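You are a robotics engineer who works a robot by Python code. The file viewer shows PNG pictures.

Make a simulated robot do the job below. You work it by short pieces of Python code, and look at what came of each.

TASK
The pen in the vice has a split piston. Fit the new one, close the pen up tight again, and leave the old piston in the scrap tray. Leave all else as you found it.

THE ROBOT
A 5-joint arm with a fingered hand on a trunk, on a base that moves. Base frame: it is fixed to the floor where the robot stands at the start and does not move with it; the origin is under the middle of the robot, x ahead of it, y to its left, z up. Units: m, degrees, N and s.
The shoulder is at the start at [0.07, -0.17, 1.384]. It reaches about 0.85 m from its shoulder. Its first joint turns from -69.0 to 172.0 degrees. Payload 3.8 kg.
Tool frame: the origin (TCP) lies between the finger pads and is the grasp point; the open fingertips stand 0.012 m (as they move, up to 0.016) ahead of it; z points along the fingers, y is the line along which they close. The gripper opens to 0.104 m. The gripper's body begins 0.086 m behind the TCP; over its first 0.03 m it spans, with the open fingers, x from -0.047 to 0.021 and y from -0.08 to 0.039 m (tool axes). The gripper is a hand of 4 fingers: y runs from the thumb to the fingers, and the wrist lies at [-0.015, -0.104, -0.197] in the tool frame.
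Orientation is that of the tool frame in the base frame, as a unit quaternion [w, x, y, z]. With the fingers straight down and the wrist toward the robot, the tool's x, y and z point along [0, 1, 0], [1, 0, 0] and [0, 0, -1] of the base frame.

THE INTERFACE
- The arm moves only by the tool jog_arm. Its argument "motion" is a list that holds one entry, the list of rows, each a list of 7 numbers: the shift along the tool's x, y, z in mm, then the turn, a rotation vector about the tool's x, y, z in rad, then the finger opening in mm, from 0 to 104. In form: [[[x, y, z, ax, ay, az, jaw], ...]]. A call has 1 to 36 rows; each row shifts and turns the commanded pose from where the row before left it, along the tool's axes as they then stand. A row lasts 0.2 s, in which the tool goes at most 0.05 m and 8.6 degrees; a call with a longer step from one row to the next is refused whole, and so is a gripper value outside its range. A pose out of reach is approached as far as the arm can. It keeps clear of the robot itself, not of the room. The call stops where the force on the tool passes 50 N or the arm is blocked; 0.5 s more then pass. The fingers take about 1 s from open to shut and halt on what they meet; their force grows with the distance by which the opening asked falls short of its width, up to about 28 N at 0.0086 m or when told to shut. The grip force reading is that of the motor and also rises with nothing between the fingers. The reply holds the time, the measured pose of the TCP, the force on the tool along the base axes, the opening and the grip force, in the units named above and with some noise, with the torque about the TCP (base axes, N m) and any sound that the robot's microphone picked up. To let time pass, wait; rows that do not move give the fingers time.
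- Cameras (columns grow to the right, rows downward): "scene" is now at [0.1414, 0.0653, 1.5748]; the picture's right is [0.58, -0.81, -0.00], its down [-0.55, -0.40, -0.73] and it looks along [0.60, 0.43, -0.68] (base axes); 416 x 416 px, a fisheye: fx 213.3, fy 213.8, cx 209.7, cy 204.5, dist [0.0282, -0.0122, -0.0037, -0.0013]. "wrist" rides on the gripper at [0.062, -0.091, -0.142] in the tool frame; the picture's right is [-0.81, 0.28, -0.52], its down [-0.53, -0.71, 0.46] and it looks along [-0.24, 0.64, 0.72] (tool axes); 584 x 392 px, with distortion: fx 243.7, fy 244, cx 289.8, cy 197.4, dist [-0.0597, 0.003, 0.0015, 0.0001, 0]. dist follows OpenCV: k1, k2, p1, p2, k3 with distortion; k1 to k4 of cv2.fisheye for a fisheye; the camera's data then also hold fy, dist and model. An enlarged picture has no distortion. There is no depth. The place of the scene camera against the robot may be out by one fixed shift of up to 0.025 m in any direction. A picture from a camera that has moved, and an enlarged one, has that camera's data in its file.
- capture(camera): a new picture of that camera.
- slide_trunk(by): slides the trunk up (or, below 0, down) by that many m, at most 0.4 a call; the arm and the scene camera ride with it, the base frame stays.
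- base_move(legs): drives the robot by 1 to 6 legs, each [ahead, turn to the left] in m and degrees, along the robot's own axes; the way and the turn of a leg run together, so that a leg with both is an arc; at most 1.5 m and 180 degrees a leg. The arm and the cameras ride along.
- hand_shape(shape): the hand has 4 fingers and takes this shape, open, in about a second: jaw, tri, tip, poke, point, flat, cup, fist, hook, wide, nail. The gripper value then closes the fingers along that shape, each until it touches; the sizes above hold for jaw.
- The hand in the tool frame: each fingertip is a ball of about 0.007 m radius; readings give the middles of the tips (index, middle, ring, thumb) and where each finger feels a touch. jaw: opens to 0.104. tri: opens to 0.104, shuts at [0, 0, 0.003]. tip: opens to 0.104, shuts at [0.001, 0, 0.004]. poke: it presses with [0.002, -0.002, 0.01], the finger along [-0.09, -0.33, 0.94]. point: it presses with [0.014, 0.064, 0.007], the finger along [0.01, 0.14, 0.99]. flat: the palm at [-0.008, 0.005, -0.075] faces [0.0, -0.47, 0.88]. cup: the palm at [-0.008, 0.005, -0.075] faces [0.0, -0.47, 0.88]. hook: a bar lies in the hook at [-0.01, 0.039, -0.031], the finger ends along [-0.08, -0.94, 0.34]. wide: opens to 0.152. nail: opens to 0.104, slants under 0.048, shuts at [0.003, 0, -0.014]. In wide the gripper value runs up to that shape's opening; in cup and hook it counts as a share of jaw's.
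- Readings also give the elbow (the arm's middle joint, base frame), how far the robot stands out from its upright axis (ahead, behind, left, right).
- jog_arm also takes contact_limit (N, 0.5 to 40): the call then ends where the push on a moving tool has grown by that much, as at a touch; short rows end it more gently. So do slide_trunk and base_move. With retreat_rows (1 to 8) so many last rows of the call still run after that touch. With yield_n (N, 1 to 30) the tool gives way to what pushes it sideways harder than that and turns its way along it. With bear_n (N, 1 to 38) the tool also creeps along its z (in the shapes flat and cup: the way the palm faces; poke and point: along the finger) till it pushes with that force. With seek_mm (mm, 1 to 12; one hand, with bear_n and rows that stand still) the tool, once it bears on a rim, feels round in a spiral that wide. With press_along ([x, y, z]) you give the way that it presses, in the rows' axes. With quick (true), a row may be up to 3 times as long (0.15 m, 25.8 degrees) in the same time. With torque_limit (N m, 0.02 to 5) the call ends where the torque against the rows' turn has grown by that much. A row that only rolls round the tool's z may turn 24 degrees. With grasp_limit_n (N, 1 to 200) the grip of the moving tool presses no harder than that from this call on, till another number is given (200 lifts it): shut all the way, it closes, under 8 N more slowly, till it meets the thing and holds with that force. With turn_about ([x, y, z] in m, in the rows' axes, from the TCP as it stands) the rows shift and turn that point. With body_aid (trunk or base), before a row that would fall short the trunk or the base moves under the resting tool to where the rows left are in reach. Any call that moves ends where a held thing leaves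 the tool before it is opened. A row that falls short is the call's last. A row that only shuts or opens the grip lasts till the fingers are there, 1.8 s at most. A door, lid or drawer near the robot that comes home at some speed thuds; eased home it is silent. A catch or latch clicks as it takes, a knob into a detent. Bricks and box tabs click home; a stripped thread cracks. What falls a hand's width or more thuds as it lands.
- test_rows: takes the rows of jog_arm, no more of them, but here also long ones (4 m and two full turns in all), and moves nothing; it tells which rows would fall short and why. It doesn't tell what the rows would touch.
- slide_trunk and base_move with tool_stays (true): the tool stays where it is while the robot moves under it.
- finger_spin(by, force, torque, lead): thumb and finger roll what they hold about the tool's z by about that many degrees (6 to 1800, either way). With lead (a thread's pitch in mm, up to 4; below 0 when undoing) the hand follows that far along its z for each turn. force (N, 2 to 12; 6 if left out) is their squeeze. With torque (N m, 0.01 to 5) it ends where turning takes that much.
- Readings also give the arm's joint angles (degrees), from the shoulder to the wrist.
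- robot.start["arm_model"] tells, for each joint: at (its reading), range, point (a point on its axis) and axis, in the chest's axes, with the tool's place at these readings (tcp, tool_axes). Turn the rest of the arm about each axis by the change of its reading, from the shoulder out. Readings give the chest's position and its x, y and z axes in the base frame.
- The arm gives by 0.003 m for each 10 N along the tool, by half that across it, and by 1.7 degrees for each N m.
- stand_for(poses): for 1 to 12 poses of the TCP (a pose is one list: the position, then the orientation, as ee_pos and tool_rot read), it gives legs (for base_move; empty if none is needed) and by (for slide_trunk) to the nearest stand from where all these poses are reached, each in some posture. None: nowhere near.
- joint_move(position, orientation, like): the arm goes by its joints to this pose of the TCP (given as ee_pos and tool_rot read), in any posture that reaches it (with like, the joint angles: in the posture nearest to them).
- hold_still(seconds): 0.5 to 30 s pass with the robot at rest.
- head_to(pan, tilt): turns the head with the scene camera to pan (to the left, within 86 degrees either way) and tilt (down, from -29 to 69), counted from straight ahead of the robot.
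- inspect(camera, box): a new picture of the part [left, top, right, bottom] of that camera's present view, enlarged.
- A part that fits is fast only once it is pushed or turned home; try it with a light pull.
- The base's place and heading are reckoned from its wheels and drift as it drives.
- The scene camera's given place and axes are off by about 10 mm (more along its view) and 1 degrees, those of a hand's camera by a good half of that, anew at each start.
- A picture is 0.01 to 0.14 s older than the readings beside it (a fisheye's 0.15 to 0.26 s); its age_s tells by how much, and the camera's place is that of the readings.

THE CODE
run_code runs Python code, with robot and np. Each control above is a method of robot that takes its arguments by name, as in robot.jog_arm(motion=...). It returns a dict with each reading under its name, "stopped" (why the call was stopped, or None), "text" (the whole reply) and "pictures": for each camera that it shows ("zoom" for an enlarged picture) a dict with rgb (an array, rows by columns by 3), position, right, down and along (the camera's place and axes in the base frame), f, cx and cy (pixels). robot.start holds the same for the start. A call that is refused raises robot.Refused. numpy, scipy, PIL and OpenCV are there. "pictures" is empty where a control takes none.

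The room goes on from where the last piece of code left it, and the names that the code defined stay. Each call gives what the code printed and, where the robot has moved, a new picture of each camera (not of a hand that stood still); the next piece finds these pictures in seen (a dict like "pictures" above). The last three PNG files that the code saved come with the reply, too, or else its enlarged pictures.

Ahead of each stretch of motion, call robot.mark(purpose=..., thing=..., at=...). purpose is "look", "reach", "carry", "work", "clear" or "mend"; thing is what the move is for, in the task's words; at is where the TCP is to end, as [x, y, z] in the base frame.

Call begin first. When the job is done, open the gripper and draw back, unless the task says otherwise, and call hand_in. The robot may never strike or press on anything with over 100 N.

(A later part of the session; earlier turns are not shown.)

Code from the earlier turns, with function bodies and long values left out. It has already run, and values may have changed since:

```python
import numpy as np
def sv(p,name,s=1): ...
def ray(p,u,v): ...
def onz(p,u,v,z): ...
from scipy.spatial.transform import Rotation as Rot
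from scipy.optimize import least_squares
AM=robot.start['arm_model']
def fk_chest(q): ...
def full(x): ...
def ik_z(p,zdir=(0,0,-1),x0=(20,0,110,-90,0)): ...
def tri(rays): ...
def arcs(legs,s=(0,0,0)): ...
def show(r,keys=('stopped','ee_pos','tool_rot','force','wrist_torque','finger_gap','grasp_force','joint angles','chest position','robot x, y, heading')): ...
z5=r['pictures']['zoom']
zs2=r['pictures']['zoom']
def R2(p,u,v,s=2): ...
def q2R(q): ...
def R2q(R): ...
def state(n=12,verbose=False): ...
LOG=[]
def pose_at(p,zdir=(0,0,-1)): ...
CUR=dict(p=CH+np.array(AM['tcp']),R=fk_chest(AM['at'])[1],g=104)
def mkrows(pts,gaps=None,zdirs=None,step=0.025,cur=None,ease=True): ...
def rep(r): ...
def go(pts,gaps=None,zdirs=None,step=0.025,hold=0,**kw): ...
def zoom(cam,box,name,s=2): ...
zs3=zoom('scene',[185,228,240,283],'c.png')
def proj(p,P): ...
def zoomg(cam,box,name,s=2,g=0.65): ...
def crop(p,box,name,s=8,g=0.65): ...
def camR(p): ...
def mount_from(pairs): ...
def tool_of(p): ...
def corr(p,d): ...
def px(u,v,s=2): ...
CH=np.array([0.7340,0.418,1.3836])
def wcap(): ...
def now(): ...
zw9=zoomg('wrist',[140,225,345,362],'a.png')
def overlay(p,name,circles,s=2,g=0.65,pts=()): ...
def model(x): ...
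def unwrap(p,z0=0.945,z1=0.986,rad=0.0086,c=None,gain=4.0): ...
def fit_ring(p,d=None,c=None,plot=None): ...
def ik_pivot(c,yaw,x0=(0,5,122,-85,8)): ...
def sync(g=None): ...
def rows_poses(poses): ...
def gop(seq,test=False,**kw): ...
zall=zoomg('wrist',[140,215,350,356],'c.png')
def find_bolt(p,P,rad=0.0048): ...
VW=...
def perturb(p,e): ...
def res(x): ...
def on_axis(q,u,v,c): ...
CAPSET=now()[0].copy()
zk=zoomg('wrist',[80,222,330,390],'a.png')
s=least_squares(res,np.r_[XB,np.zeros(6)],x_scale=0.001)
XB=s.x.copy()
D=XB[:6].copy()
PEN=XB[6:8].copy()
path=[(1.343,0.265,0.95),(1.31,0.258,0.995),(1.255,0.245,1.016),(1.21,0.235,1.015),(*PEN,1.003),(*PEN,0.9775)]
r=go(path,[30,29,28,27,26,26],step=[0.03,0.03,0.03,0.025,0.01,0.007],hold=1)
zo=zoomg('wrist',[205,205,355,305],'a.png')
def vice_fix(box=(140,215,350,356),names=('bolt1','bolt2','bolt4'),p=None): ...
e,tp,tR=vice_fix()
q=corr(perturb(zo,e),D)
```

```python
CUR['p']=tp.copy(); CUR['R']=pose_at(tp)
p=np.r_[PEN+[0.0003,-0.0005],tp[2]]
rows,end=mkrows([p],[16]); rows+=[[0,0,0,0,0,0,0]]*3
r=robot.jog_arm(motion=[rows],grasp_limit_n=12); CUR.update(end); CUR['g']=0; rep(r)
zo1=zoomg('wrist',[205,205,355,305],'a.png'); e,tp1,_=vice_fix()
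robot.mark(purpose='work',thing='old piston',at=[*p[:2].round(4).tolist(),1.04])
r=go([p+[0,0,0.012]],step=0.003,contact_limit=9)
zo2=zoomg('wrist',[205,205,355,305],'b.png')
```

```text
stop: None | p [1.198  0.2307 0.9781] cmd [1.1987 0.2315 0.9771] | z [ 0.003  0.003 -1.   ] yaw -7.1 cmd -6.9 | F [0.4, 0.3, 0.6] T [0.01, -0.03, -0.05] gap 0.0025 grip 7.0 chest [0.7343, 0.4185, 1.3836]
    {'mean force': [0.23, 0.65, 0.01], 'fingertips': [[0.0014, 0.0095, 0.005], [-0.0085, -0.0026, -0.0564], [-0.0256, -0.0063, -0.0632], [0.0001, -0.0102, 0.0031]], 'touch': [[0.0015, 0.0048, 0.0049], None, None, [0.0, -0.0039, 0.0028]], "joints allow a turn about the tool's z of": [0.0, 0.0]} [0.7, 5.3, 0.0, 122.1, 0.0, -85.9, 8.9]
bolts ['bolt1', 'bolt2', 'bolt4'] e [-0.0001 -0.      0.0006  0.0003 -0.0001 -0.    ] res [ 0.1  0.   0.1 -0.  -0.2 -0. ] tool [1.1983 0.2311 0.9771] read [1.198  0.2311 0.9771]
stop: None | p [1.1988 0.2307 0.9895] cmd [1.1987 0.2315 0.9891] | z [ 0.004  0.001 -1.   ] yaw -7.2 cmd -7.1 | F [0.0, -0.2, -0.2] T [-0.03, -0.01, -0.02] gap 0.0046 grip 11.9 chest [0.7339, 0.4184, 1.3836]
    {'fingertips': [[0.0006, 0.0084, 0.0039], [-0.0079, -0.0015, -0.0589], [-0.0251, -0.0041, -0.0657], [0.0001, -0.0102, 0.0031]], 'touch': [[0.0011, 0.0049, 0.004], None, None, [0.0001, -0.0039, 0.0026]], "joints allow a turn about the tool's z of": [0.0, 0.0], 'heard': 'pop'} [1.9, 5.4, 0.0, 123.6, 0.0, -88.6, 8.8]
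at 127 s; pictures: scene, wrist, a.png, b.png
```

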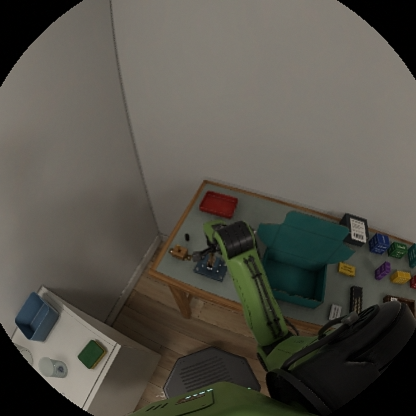

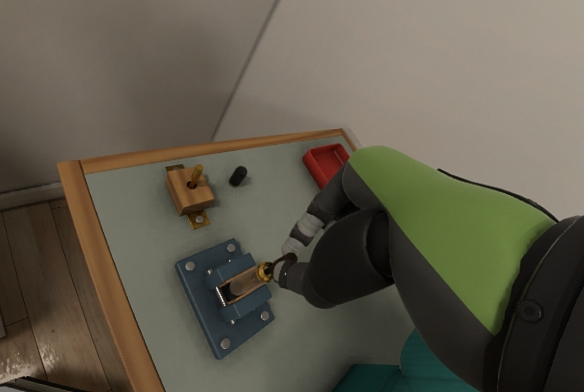

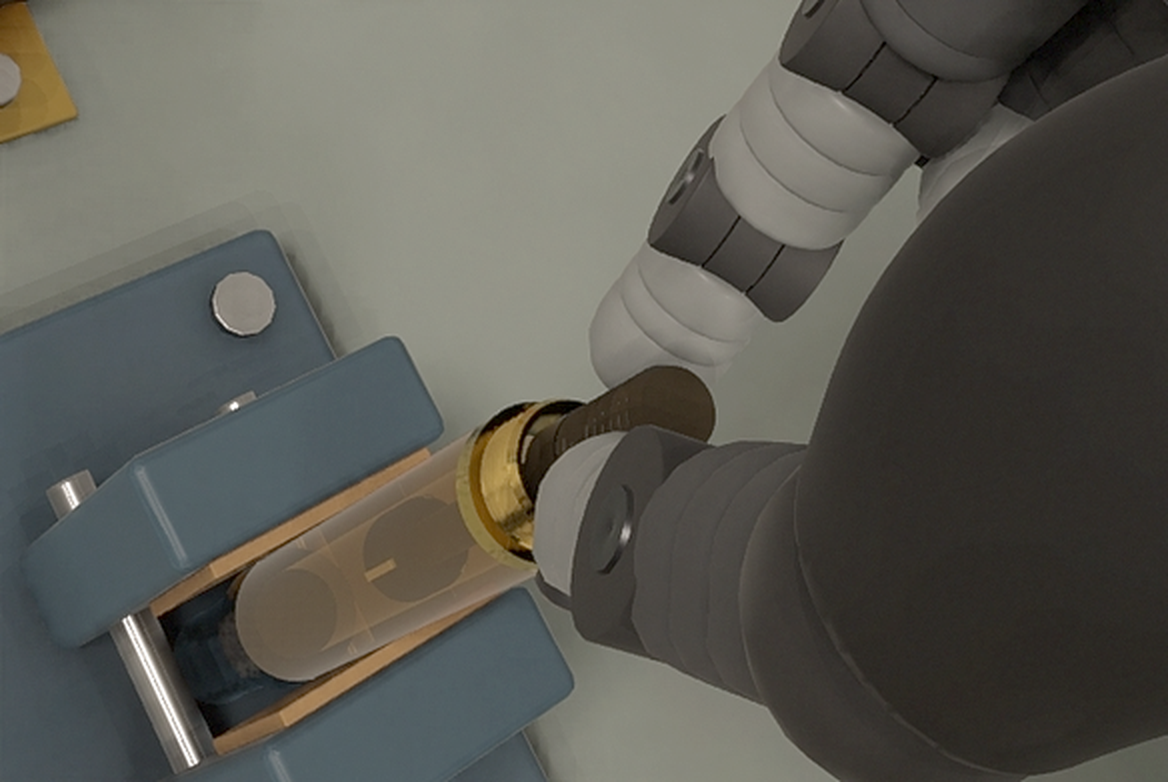

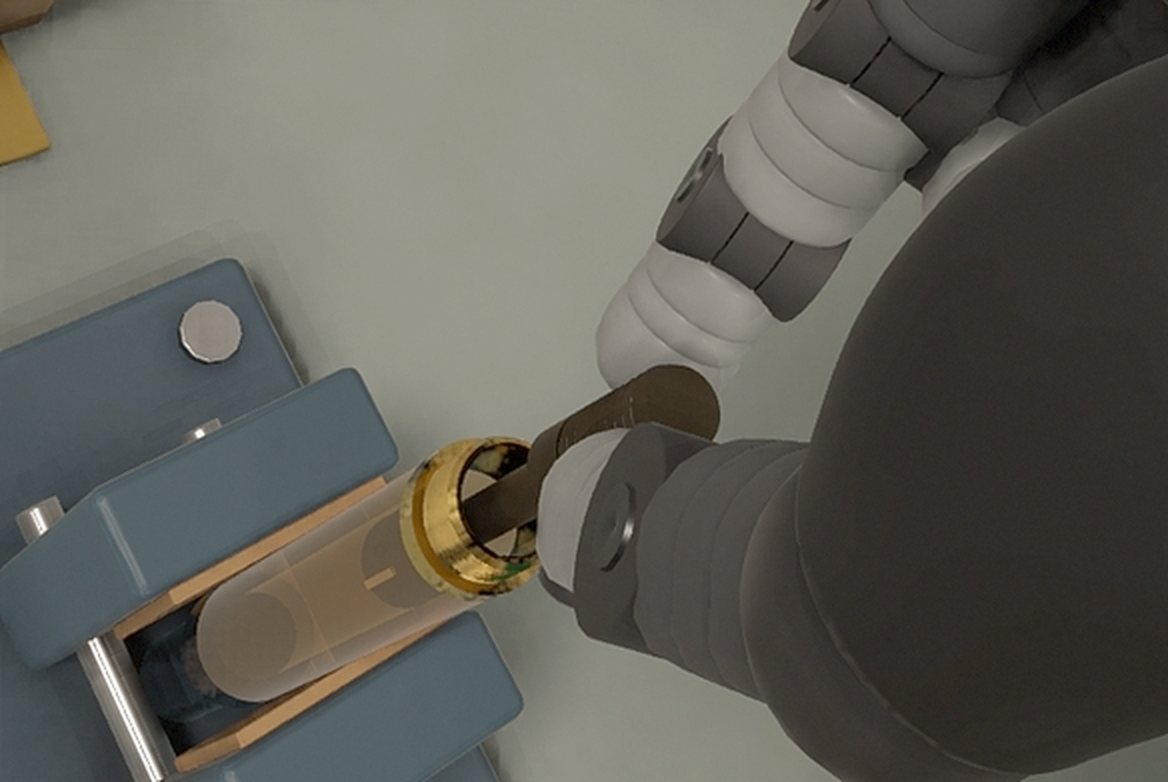

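```python
r=go([np.r_[p[:2],1.033]],step=0.008,contact_limit=6)
zo3=zoomg('wrist',[212,238,310,304],'a.png',g=0.55); e3,tp3,tR3=vice_fix()
zt1=zoomg('wrist',[260,110,380,220],'b.png')
zt2=zoomg('scene',[190,175,310,295],'c.png')
```

```text
stop: None | p [1.1997 0.2314 1.0326] cmd [1.1987 0.2315 1.033 ] | z [-0.002 -0.001 -1.   ] yaw -7.7 cmd -7.8 | F [-0.7, -0.1, 0.4] T [-0.04, 0.01, 0.01] gap 0.0027 grip 12.3 chest [0.7342, 0.4184, 1.3836]
    {'fingertips': [[0.0006, 0.0084, 0.0039], [-0.0079, -0.0015, -0.0589], [-0.0251, -0.0041, -0.0657], [-0.0005, -0.0094, 0.0042]], 'touch': [[0.0004, 0.0049, 0.0039], None, None, [0.0, -0.0041, 0.0033]], "joints allow a turn about the tool's z of": [0.0, 0.0]} [6.7, 5.5, 0.0, 128.3, 0.0, -98.5, 9.0]
bolts ['bolt1', 'bolt2', 'bolt4'] e [-0.0004 -0.0003 -0.0003  0.0004 -0.0003 -0.0009] res [ 0.3  0.2 -0.2 -0.3 -0.   0.2] tool [1.1998 0.2309 1.033 ] read [1.1994 0.2313 1.0338]
at 130 s; pictures: scene, wrist, a.png, b.png, c.png
```

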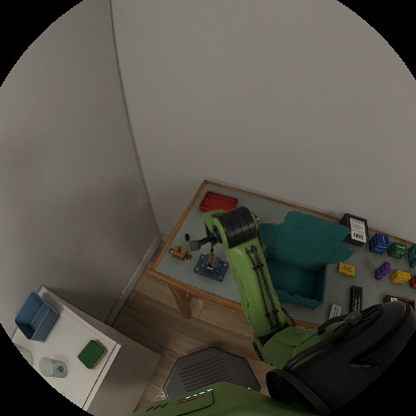

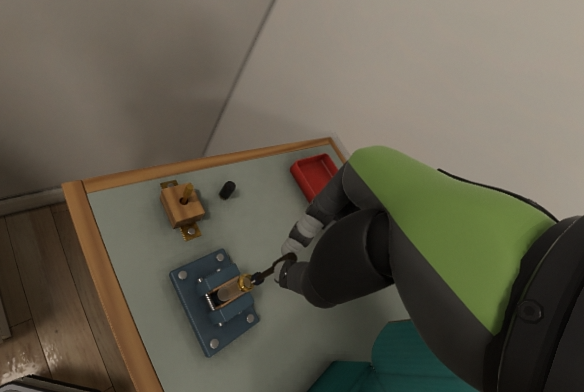

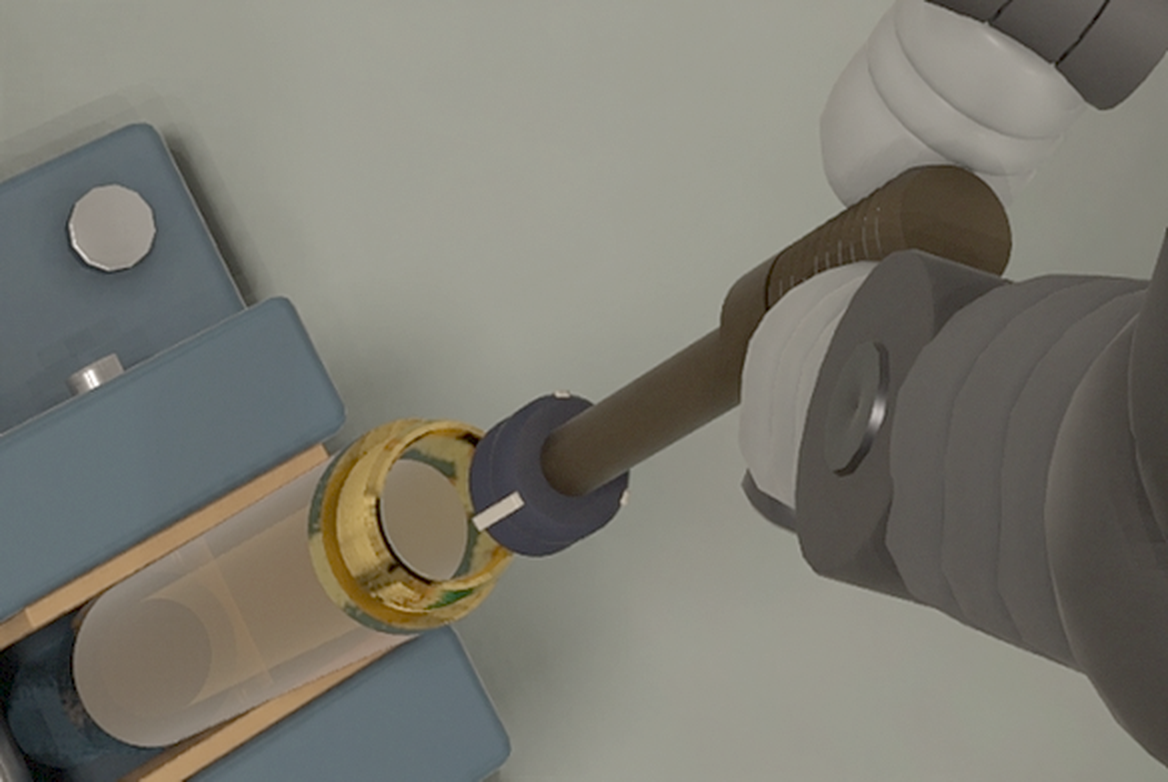

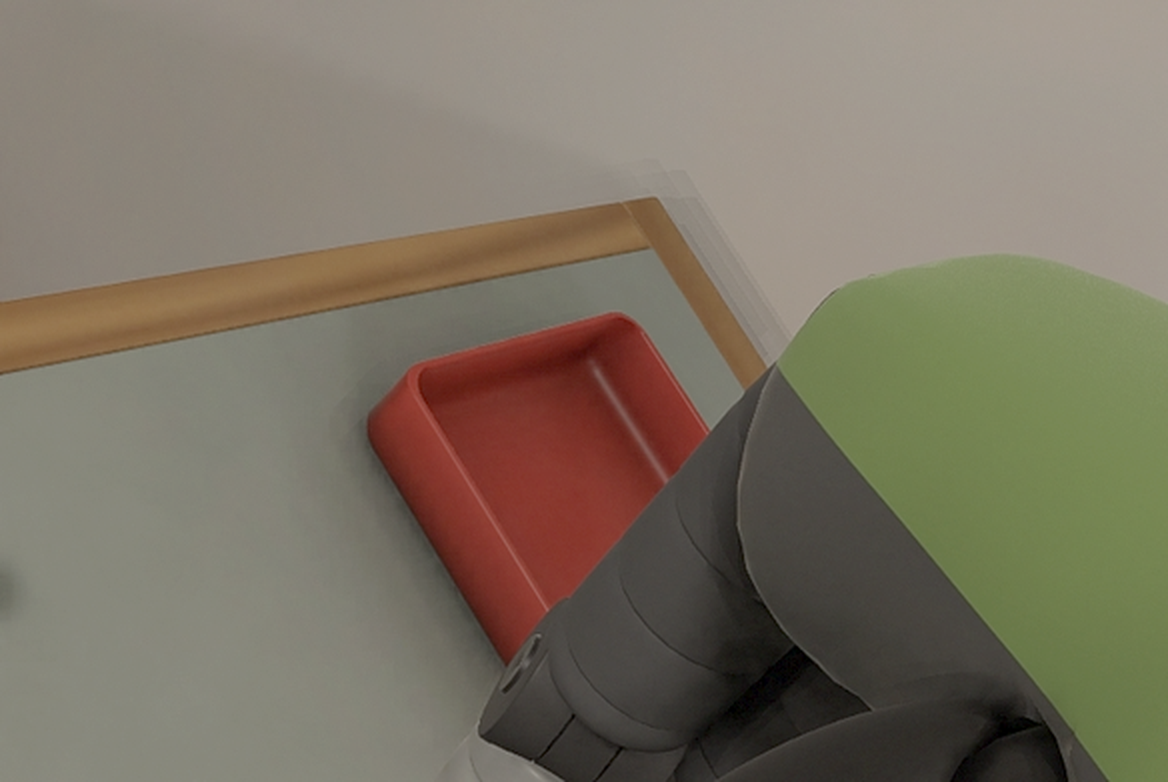

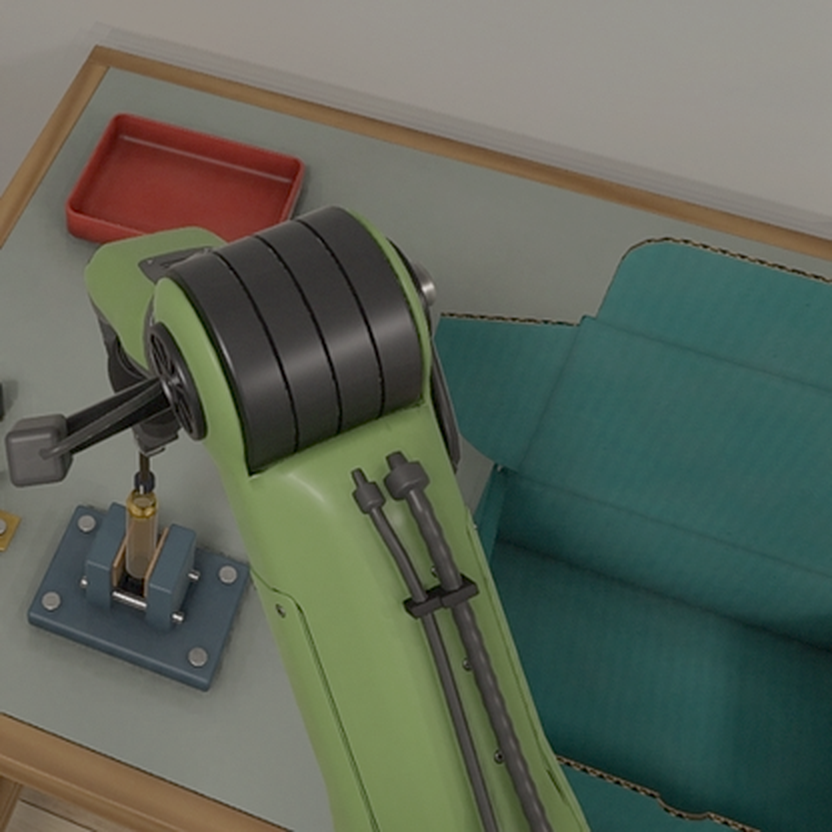

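```python
pts,_,_=model(XB)
SOB=[(zs3,pts['bolt1'],194,602),(zs3,pts['bolt2'],534,732),(zs3,pts['bolt3'],604,540),(zs3,pts['bolt4'],276,422),(zs3,pts['bbolt'],73,430),(zs2,pts['newtop'],225,321),(zs2,pts['hole'],236,380),(zs3,pts['pentop'],407,296),(zt2,np.r_[PEN,0.9605],143,498),
 (zt2,onz(corr(zt1,D),*px(651,248),0.841),108,67)]
def fs(d): return np.r_[np.concatenate([(proj(corr(p,d),P)-px(u,v))/1.5 for p,P,u,v in SOB]),d[:3]/0.02,d[3:]/0.02]
s=least_squares(fs,np.zeros(6),x_scale=0.001); DS=s.x; print(DS,s.fun.round(1))
qs=corr(zt2,DS); qw=corr(zt1,D)
print('A',tri([ray(qs,*px(68,203)),ray(qw,*px(412,367))]),'B',tri([ray(qs,*px(118,115)),ray(qw,*px(625,313))]))
for z in (0.866,):
    print([onz(qs,*px(u,v),z) for u,v in [(67,203),(117,114),(305,160)]],[onz(qw,*px(u,v),z) for u,v in[(412,367),(625,313)]])
print('A bottom',onz(qw,*px(369,436),0.841))
zf=zoomg('wrist',[300,280,470,392],'a.png')
print(robot.stand_for(poses=[[1.49,0.11,0.91,*R2q(pose_at((1.40,0.15,1.0)))]])['text'])
```

```text
[ 0.0039  0.0127  0.0087  0.0029 -0.0047  0.018 ] [ 0.3 -0.1  0.1 -0.4 -0.   0.2  0.3  0.   0.1  0.1 -0.7 -0.4 -0.3 -0.2  0.1  0.6 -0.3 -0.4  0.2  0.6  0.2  0.6  0.4  0.1 -0.2  0.9]
A (array([1.4907, 0.1641, 0.8549]), [0.0009, 0.0009]) B (array([1.5491, 0.1007, 0.867 ]), [0.0009, 0.0009])
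[array([1.4809, 0.1672, 0.866 ]), array([1.5507, 0.0999, 0.866 ]), array([ 1.4532, -0.0083,  0.866 ])] [array([1.4789, 0.1697, 0.866 ]), array([1.5512, 0.1007, 0.866 ])]
A bottom [1.4717 0.1675 0.841 ]
legs: [[0.0, -45.0], [0.2121, 0.0], [0.0, 60.0]]
by: -0.1
at 130 s; pictures: scene, wrist, a.png
```

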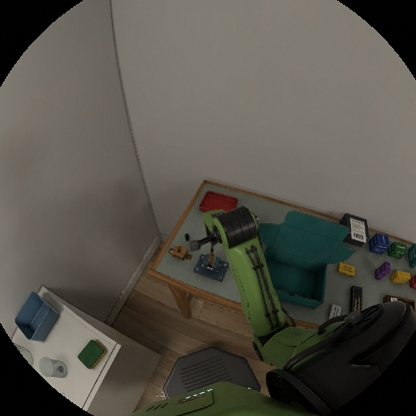

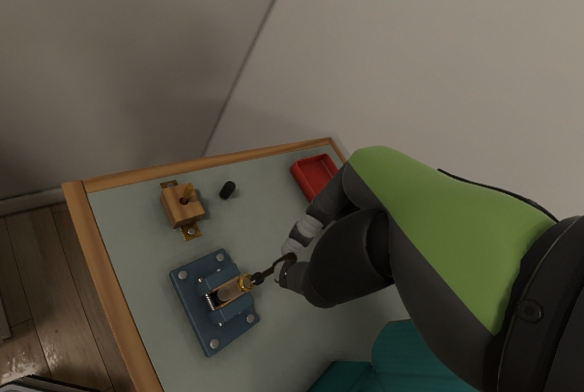

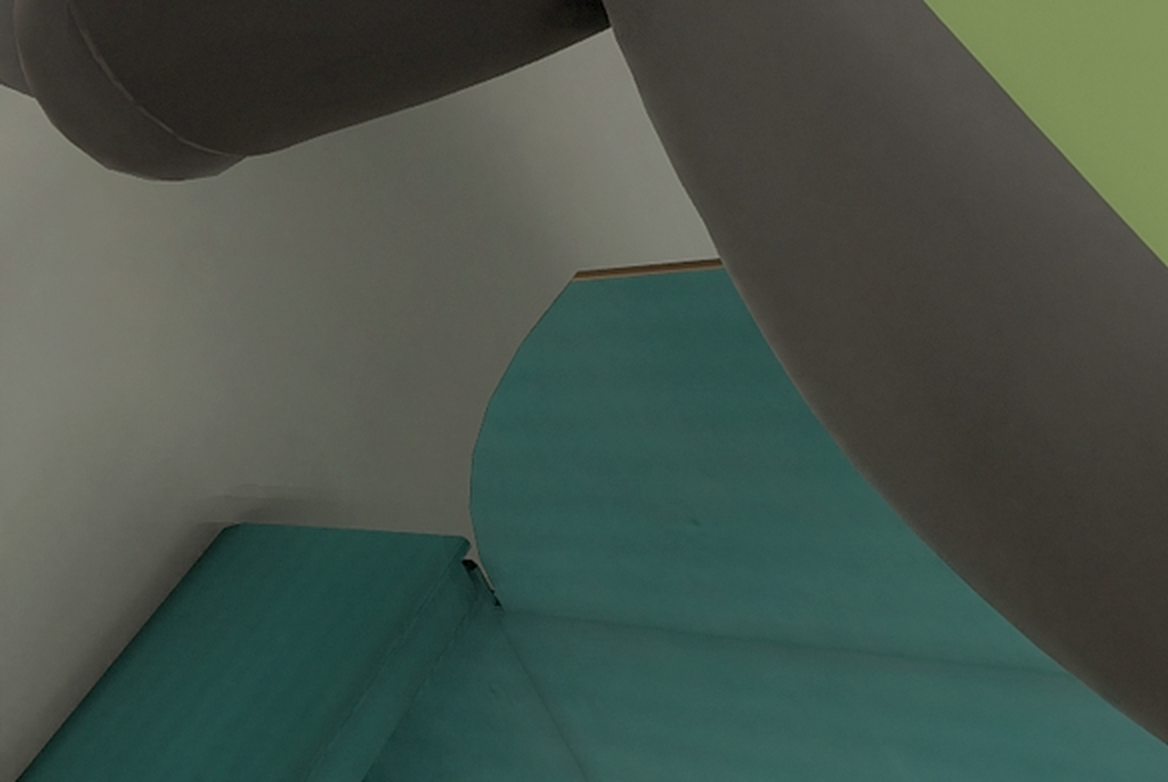

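```python
print('flap',tri([ray(corr(zf,D),*px(577,273)),ray(corr(z5,DS),*px(370,239))]))
print('lid',tri([ray(qs,*px(640,243)),ray(corr(z5,DS),*px(476,224))]))
q=corr(perturb(zo3,e3),D)
print('head top',on_axis(q,570,468,tp3[:2]),'stem top',on_axis(q,952,228,tp3[:2]))
def joints_pts(qq):
    R=np.eye(3); t=np.zeros(3); out={}
    for i in range(7):
        ax=np.array(AM['axis'][i],float)
        if np.linalg.norm(ax)<1e-6: continue
        ax/=np.linalg.norm(ax); p=np.array(AM['point'][i]); out[i]=R@p+t+CH
        Ri=Rot.from_rotvec(ax*np.radians(qq[i]-AM['at'][i])).as_matrix(); t=t+R@(p-Ri@p); R=R@Ri
    return out
for zd,bot in [((0.36,-0.35,-0.866),(1.498,0.073)),((0.3,-0.3,-0.9),(1.495,0.07)),((0.1,-0.4,-0.91),(1.475,0.055))]:
  for dz in (0.05,0.08):
    zd=np.array(zd)/np.linalg.norm(zd); T=np.r_[bot,0.846]-0.06*zd+[0,0,dz]
    qq,e,R=ik_z(T-CH,zd); J=joints_pts(full(qq)); print(zd.round(2),dz,T,qq.round(0),round(e,1),'elbow',J[3]-[0,0,dz],'wrist',J[5]-[0,0,dz],'y',R[:,1].round(2))
```

```text
flap (array([1.1991, 0.0864, 1.0141]), [0.0166, 0.0166])
lid (array([1.1415, 0.0282, 1.1261]), [0.0025, 0.0025])
head top (array([1.1984, 0.2297, 0.9787]), np.float64(0.0018740192055291985)) stem top (array([1.2003, 0.2314, 1.0361]), np.float64(0.0006826475231340626))
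[ 0.36 -0.35 -0.87] 0.05 [1.4764 0.094  0.9479] [ 38.  12.  47. -26. -15.] 0.0 elbow [1.031  0.1783 1.0894] wrist [1.3082 0.1341 1.0397] y [0.93 0.14 0.33]
[ 0.36 -0.35 -0.87] 0.08 [1.4764 0.094  0.9779] [ 37.  12.  55. -32. -14.] 0.0 elbow [1.0264 0.1753 1.0559] wrist [1.3081 0.1352 1.0392] y [0.93 0.13 0.33]
[ 0.3 -0.3 -0.9] 0.05 [1.4769 0.0881 0.9503] [ 40.  12.  45. -30. -10.] 0.0 elbow [1.0404 0.1751 1.0993] wrist [1.3174 0.1277 1.0519] y [0.95 0.05 0.3 ]
[ 0.3 -0.3 -0.9] 0.08 [1.4769 0.0881 0.9803] [ 39.  13.  53. -36.  -9.] 0.0 elbow [1.0359 0.1723 1.0658] wrist [1.3173 0.1289 1.0515] y [0.95 0.04 0.3 ]
[ 0.1  -0.4  -0.91] 0.05 [1.469  0.079  0.9507] [ 49.  12.  35. -41. -25.] 0.0 elbow [1.0742 0.1774 1.1385] wrist [1.349  0.1253 1.0836] y [0.98 0.18 0.03]
[ 0.1  -0.4  -0.91] 0.08 [1.469  0.079  0.9807] [ 47.  13.  44. -48. -24.] 0.0 elbow [1.0683 0.175  1.1014] wrist [1.3486 0.1266 1.083 ] y [0.98 0.17 0.03]
at 130 s; pictures: none, as the robot has not moved
```

```python
zd=np.array([0.10,-0.38,-0.92]); zd/=np.linalg.norm(zd)
T=np.r_[1.485,0.07,0.845]-0.062*zd+[0,0,0.06]; print(T)
robot.mark(purpose='carry',thing='old piston',at=(T-[0,0,0.06]).round(3).tolist())
def zmix(s): z=np.array([0,0,-1])*(1-s)+zd*s; return z/np.linalg.norm(z)
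path=[(1.235,0.222,1.045),(1.32,0.19,1.04),(1.41,0.14,1.01),(1.465,0.103,0.975),T]; zs_=[zmix(s) for s in (0.1,0.4,0.75,0.95,1)]; stp=[0.02,0.035,0.035,0.025,0.012]
for P_,z_ in zip(path,zs_):
    qq,e,R=ik_z(np.array(P_)-CH,z_); J=joints_pts(full(qq)); print(qq.round(0),round(e,1),J[3],J[5])
rows,end=mkrows(path,zdirs=zs_,step=stp); t=robot.test_rows(motion=[rows]); print(t['text'])
if 'every row' in t['text']:
    r=go(path,zdirs=zs_,step=stp)
    za=zoomg('wrist',[150,170,400,337],'a.png'); zb=zoomg('scene',[180,170,300,290],'b.png')
```

```text
[1.4788 0.0936 0.962 ]
[ 13.   6. 123. -98.   6.] 0.0 [0.9072 0.2125 1.0608] [1.1276 0.2262 1.2411]
[ 23.   8. 104. -87.  -2.] 0.0 [0.963  0.2017 1.0858] [1.2074 0.2073 1.2324]
[ 34.  10.  76. -69. -13.] 0.0 [1.0173 0.1895 1.1245] [1.2924 0.1727 1.1974]
[ 46.  11.  47. -50. -21.] 0.0 [1.0636 0.1841 1.1724] [1.3454 0.1435 1.1596]
[ 51.  11.  33. -41. -24.] 0.0 [1.0832 0.1836 1.1993] [1.3591 0.1352 1.1462]
every row is in reach
fingertips at the last pose, as now bent (base frame): [[1.488, 0.094, 0.958], [1.472, 0.108, 1.019], [1.472, 0.095, 1.032], [1.47, 0.09, 0.959]]
stop: None | p [1.4805 0.0935 0.9594] cmd [1.4788 0.0936 0.962 ] | z [ 0.099 -0.38  -0.92 ] yaw 10.9 cmd 10.9 | F [0.1, -1.0, -0.4] T [0.01, 0.01, -0.01] gap 0.0028 grip 12.1 chest [0.7345, 0.4183, 1.3836]
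    {'fingertips': [[0.0017, 0.0094, 0.0039], [-0.0079, -0.0015, -0.0589], [-0.0251, -0.0041, -0.0657], [0.0008, -0.0103, 0.0028]], 'touch': [[0.002, 0.0053, 0.004], None, None, [0.0002, -0.0038, 0.0031]], "joints allow a turn about the tool's z of": [0.0, 0.0]} [51.9, 11.0, 0.0, 31.9, 0.0, -40.5, -24.4]
at 133 s; pictures: scene, wrist, a.png, b.png
```

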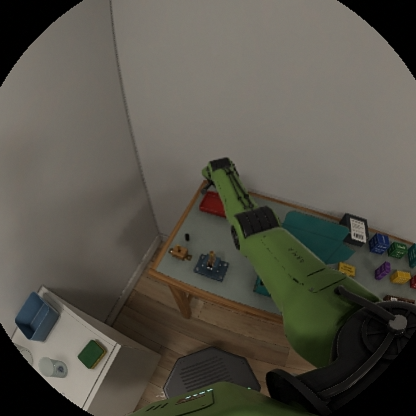

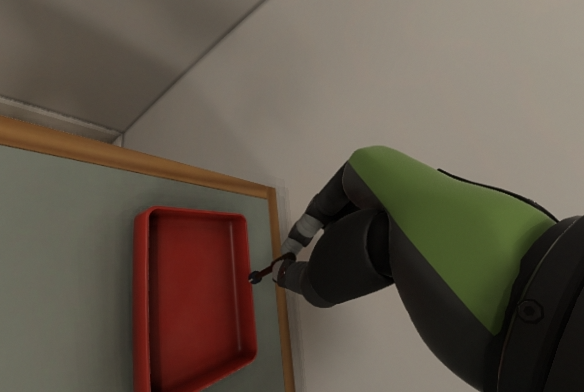

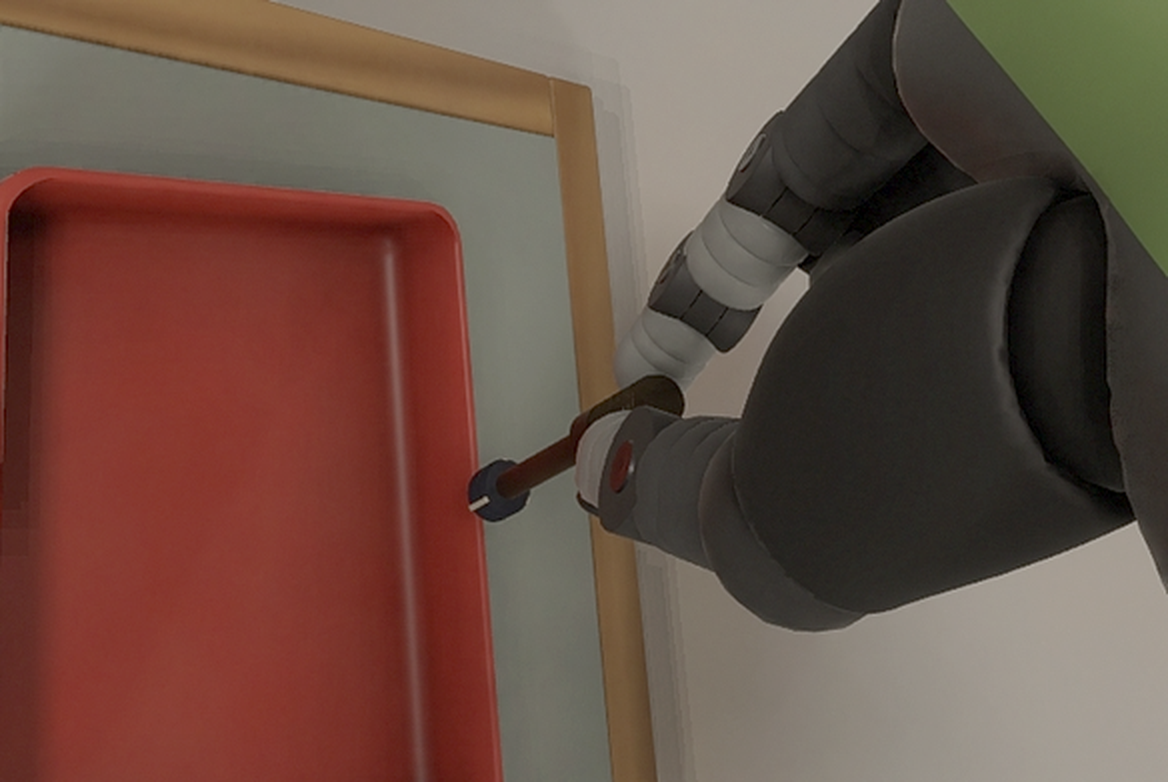

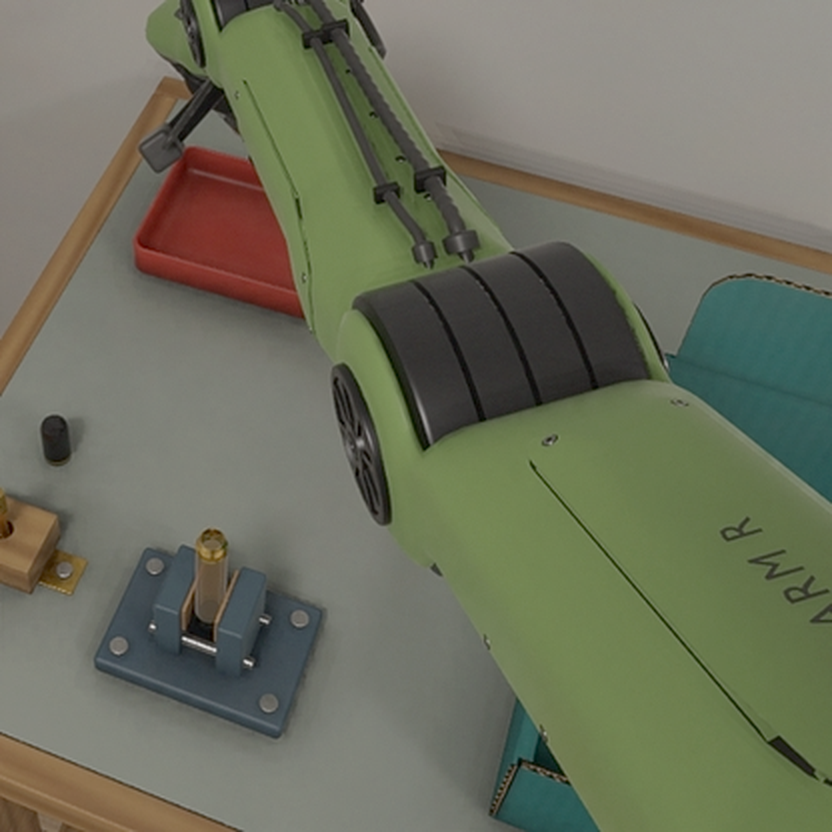

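```python
tp,tR=now(); bot=tp+tR@[0,0,0.062]; print(bot, proj(corr(za,D),np.r_[bot[:2],0.845])*2)
print([onz(corr(za,D),*px(u,v),0.866) for u,v in [(5,168),(456,203),(498,780)]])
u=proj(corr(za,D),np.r_[bot[:2],0.845])*2
if 100<u[0]<385:
    r=robot.slide_trunk(by=-round(float(bot[2]-0.843),3),contact_limit=2.5); rep(r)
    za=zoomg('wrist',[150,170,400,337],'a.png')
```

```text
[1.4875 0.0715 0.9037] [313.6159 505.8921]
[array([1.4775, 0.1731, 0.866 ]), array([1.557 , 0.1003, 0.866 ]), array([1.4657, 0.0038, 0.866 ])]
stop: the force on the tool changed by as much as was asked; the commanded pose is now the measured one | p [1.4799 0.0943 0.9008] cmd [1.4788 0.0936 0.962 ] | z [ 0.099 -0.38  -0.92 ] yaw 10.9 cmd 10.9 | F [0.7, 0.7, 0.8] T [0.01, 0.0, -0.01] gap 0.0028 grip 12.1 chest [0.7353, 0.4173, 1.3245]
    {'fingertips': [[0.0024, 0.0075, 0.0037], [-0.0079, -0.0015, -0.0589], [-0.0251, -0.0041, -0.0657], [0.0001, -0.0097, 0.003]], 'touch': [[0.0011, 0.0047, 0.0039], None, None, [0.0014, -0.0047, 0.0035]]} [51.7, 11.0, 0.0, 32.2, 0.0, -40.7, -24.3]
at 137 s; pictures: scene, wrist, a.png
```

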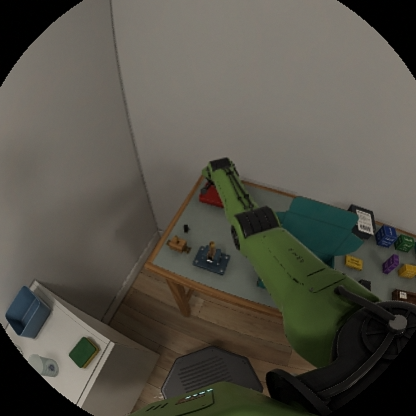

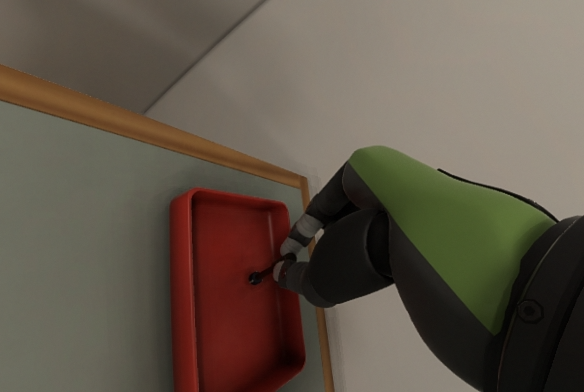

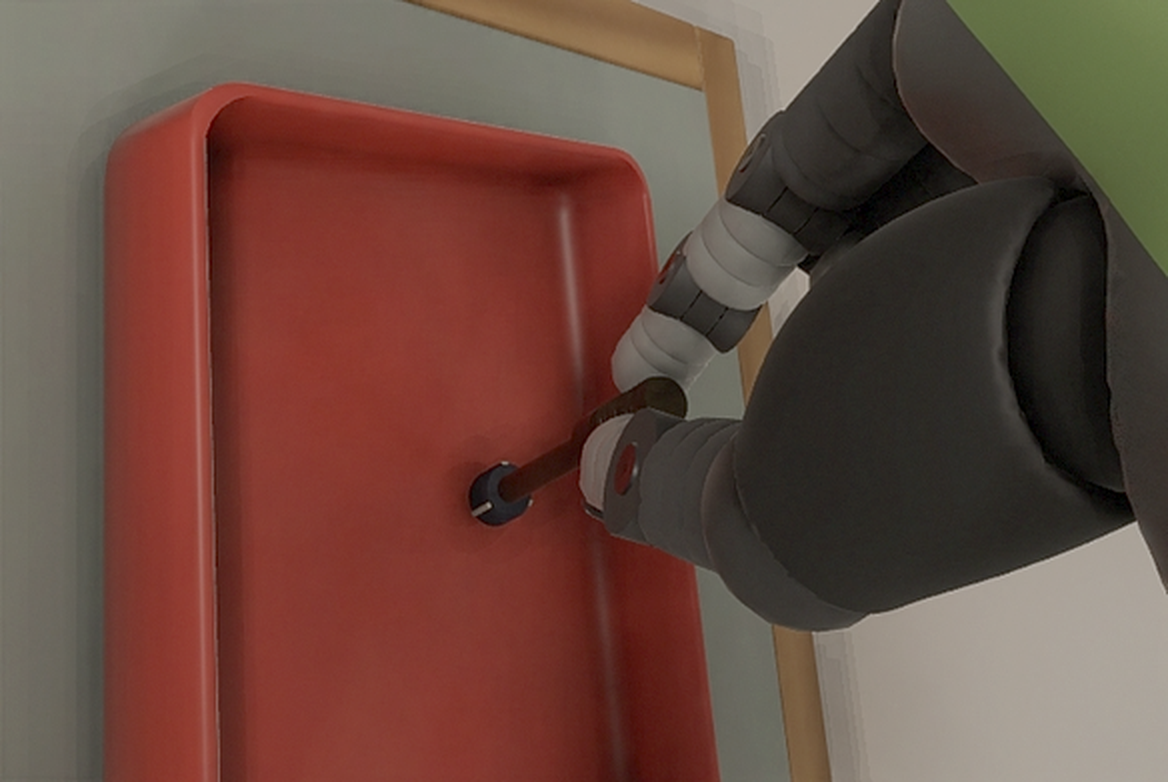

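```python
robot.mark(purpose='clear',thing='old piston',at=[1.48,0.094,0.96])
r=robot.jog_arm(motion=[[[0,0,0,0,0,0,26]]]); rep(r)
r=robot.slide_trunk(by=0.059); rep(r)
za=zoomg('wrist',[100,180,350,347],'a.png')
```

```text
stop: None | p [1.48   0.0941 0.9005] cmd [1.4788 0.0936 0.962 ] | z [ 0.099 -0.38  -0.92 ] yaw 10.9 cmd 10.9 | F [0.3, 0.3, -0.1] T [0.01, -0.02, 0.0] gap 0.0232 grip 0.0 chest [0.7355, 0.4172, 1.3245]
    {'mean force': [-0.01, 0.0, 0.22], 'fingertips': [[-0.0003, 0.0217, 0.0038], [-0.0074, -0.0041, -0.0523], [-0.0252, -0.0068, -0.0563], [-0.0004, -0.0214, 0.0028]], "joints allow a turn about the tool's z of": [0.0, 0.0]} [51.8, 11.0, 0.0, 32.1, 0.0, -40.6, -24.3]
stop: None | p [1.4793 0.0934 0.9602] cmd [1.4788 0.0936 0.962 ] | z [ 0.099 -0.38  -0.92 ] yaw 10.9 cmd 10.9 | F [0.2, 0.2, 0.3] T [0.0, 0.02, 0.0] gap 0.0238 grip 0.1 chest [0.7342, 0.4183, 1.3837]
    {'fingertips': [[-0.0003, 0.0217, 0.0038], [-0.0083, -0.0045, -0.0477], [-0.0252, -0.0068, -0.0563], [-0.0004, -0.0214, 0.0028]]} [51.8, 11.0, 0.0, 32.0, 0.0, -40.5, -24.3]
at 140 s; pictures: scene, wrist, a.png
```

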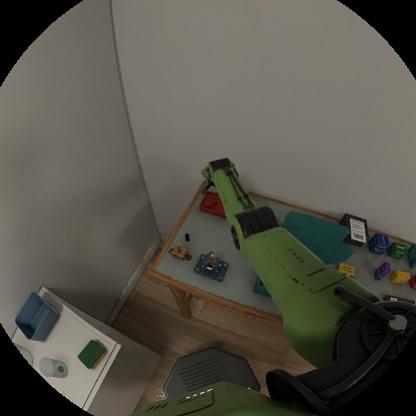

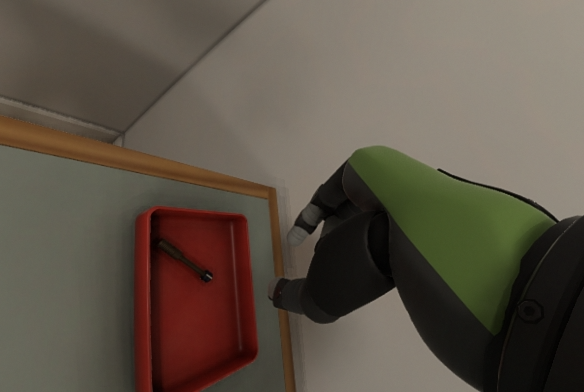

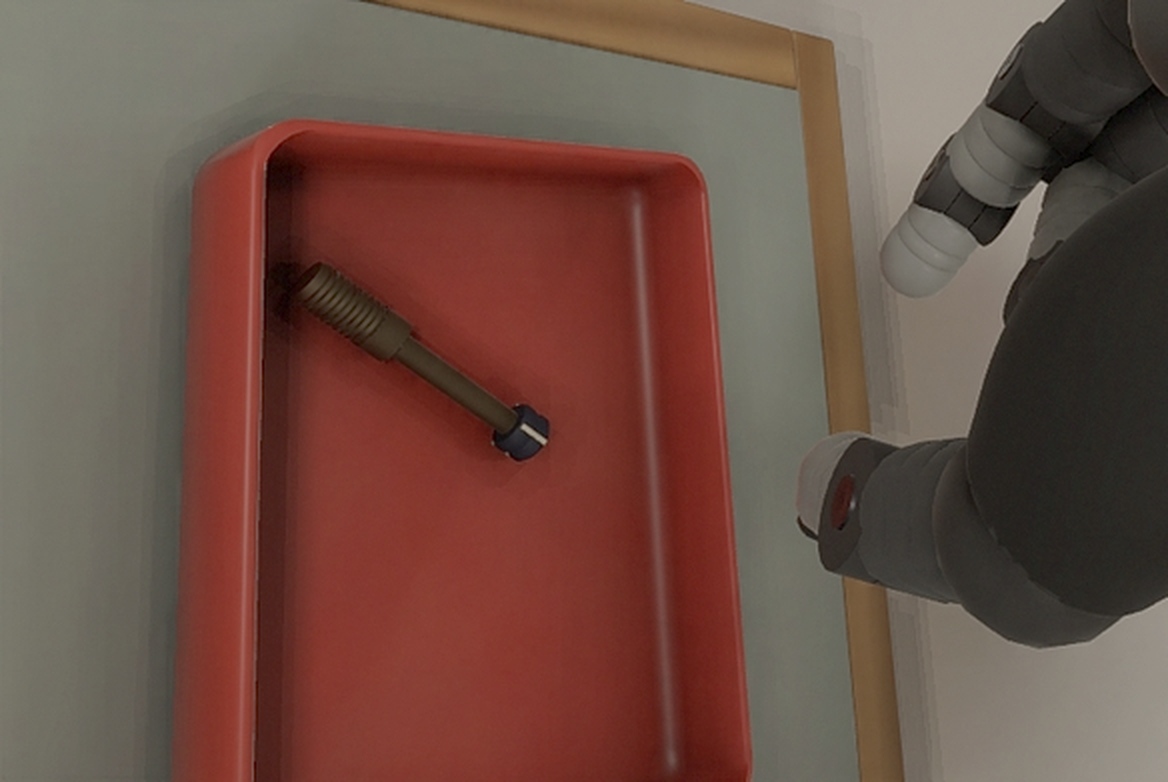

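```python
NEW=XB[13:15].copy(); NTOP=XB[15]; print(NEW,NTOP)
tp,tR=now(); CUR['p']=tp; CUR['R']=pose_at(tp,zd); CUR['g']=26
robot.mark(purpose='reach',thing='new piston',at=[*NEW.round(4).tolist(),0.9055])
path=[(1.445,0.135,0.98),(1.38,0.225,0.985),(1.32,0.297,0.965),(*NEW,0.935),(*NEW,0.9055)]; zs_=[zmix(s) for s in (0.75,0.35,0.05,0,0)]; stp=[0.025,0.04,0.035,0.015,0.0075]
rows,end=mkrows(path,zdirs=zs_,step=stp); t=robot.test_rows(motion=[rows]); print(t['text'])
if 'every row' in t['text']:
    r=go(path,zdirs=zs_,step=stp,hold=1); print(now()[0])
    zn=zoomg('wrist',[205,205,355,305],'a.png'); zn2=zoomg('wrist',[170,215,350,345],'b.png')
    tp,tR=tool_of(zn)
    overlay(zn,'c.png',[((*NEW,NTOP),0.0045),((*NEW,XB[16]),0.0065)],pts=[tp+tR@t for t in LOG[-1]['fingertips']]+[tp+tR@[0,0,0.0035]])
```

```text
[1.2973 0.3187] 0.9083850643773874
every row is in reach
fingertips at the last pose, as now bent (base frame): [[1.319, 0.323, 0.904], [1.296, 0.31, 0.956], [1.295, 0.294, 0.964], [1.278, 0.316, 0.905]]
stop: None | p [1.2983 0.318  0.9075] cmd [1.2973 0.3187 0.9055] | z [ 0.005  0.003 -1.   ] yaw 9.3 cmd 9.2 | F [0.2, 0.3, 0.7] T [0.03, -0.02, 0.03] gap 0.0238 grip 0.2 chest [0.7341, 0.4183, 1.3837]
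    {'fingertips': [[-0.0003, 0.0217, 0.0038], [-0.0083, -0.0045, -0.0477], [-0.0252, -0.0068, -0.0563], [0.0002, -0.0224, 0.0027]], "joints allow a turn about the tool's z of": [0.0, 0.0]} [14.0, -6.0, 0.0, 90.2, 0.0, -67.4, -9.7]
[1.2981 0.3184 0.9083]
at 144 s; pictures: scene, wrist, a.png, b.png, c.png
```

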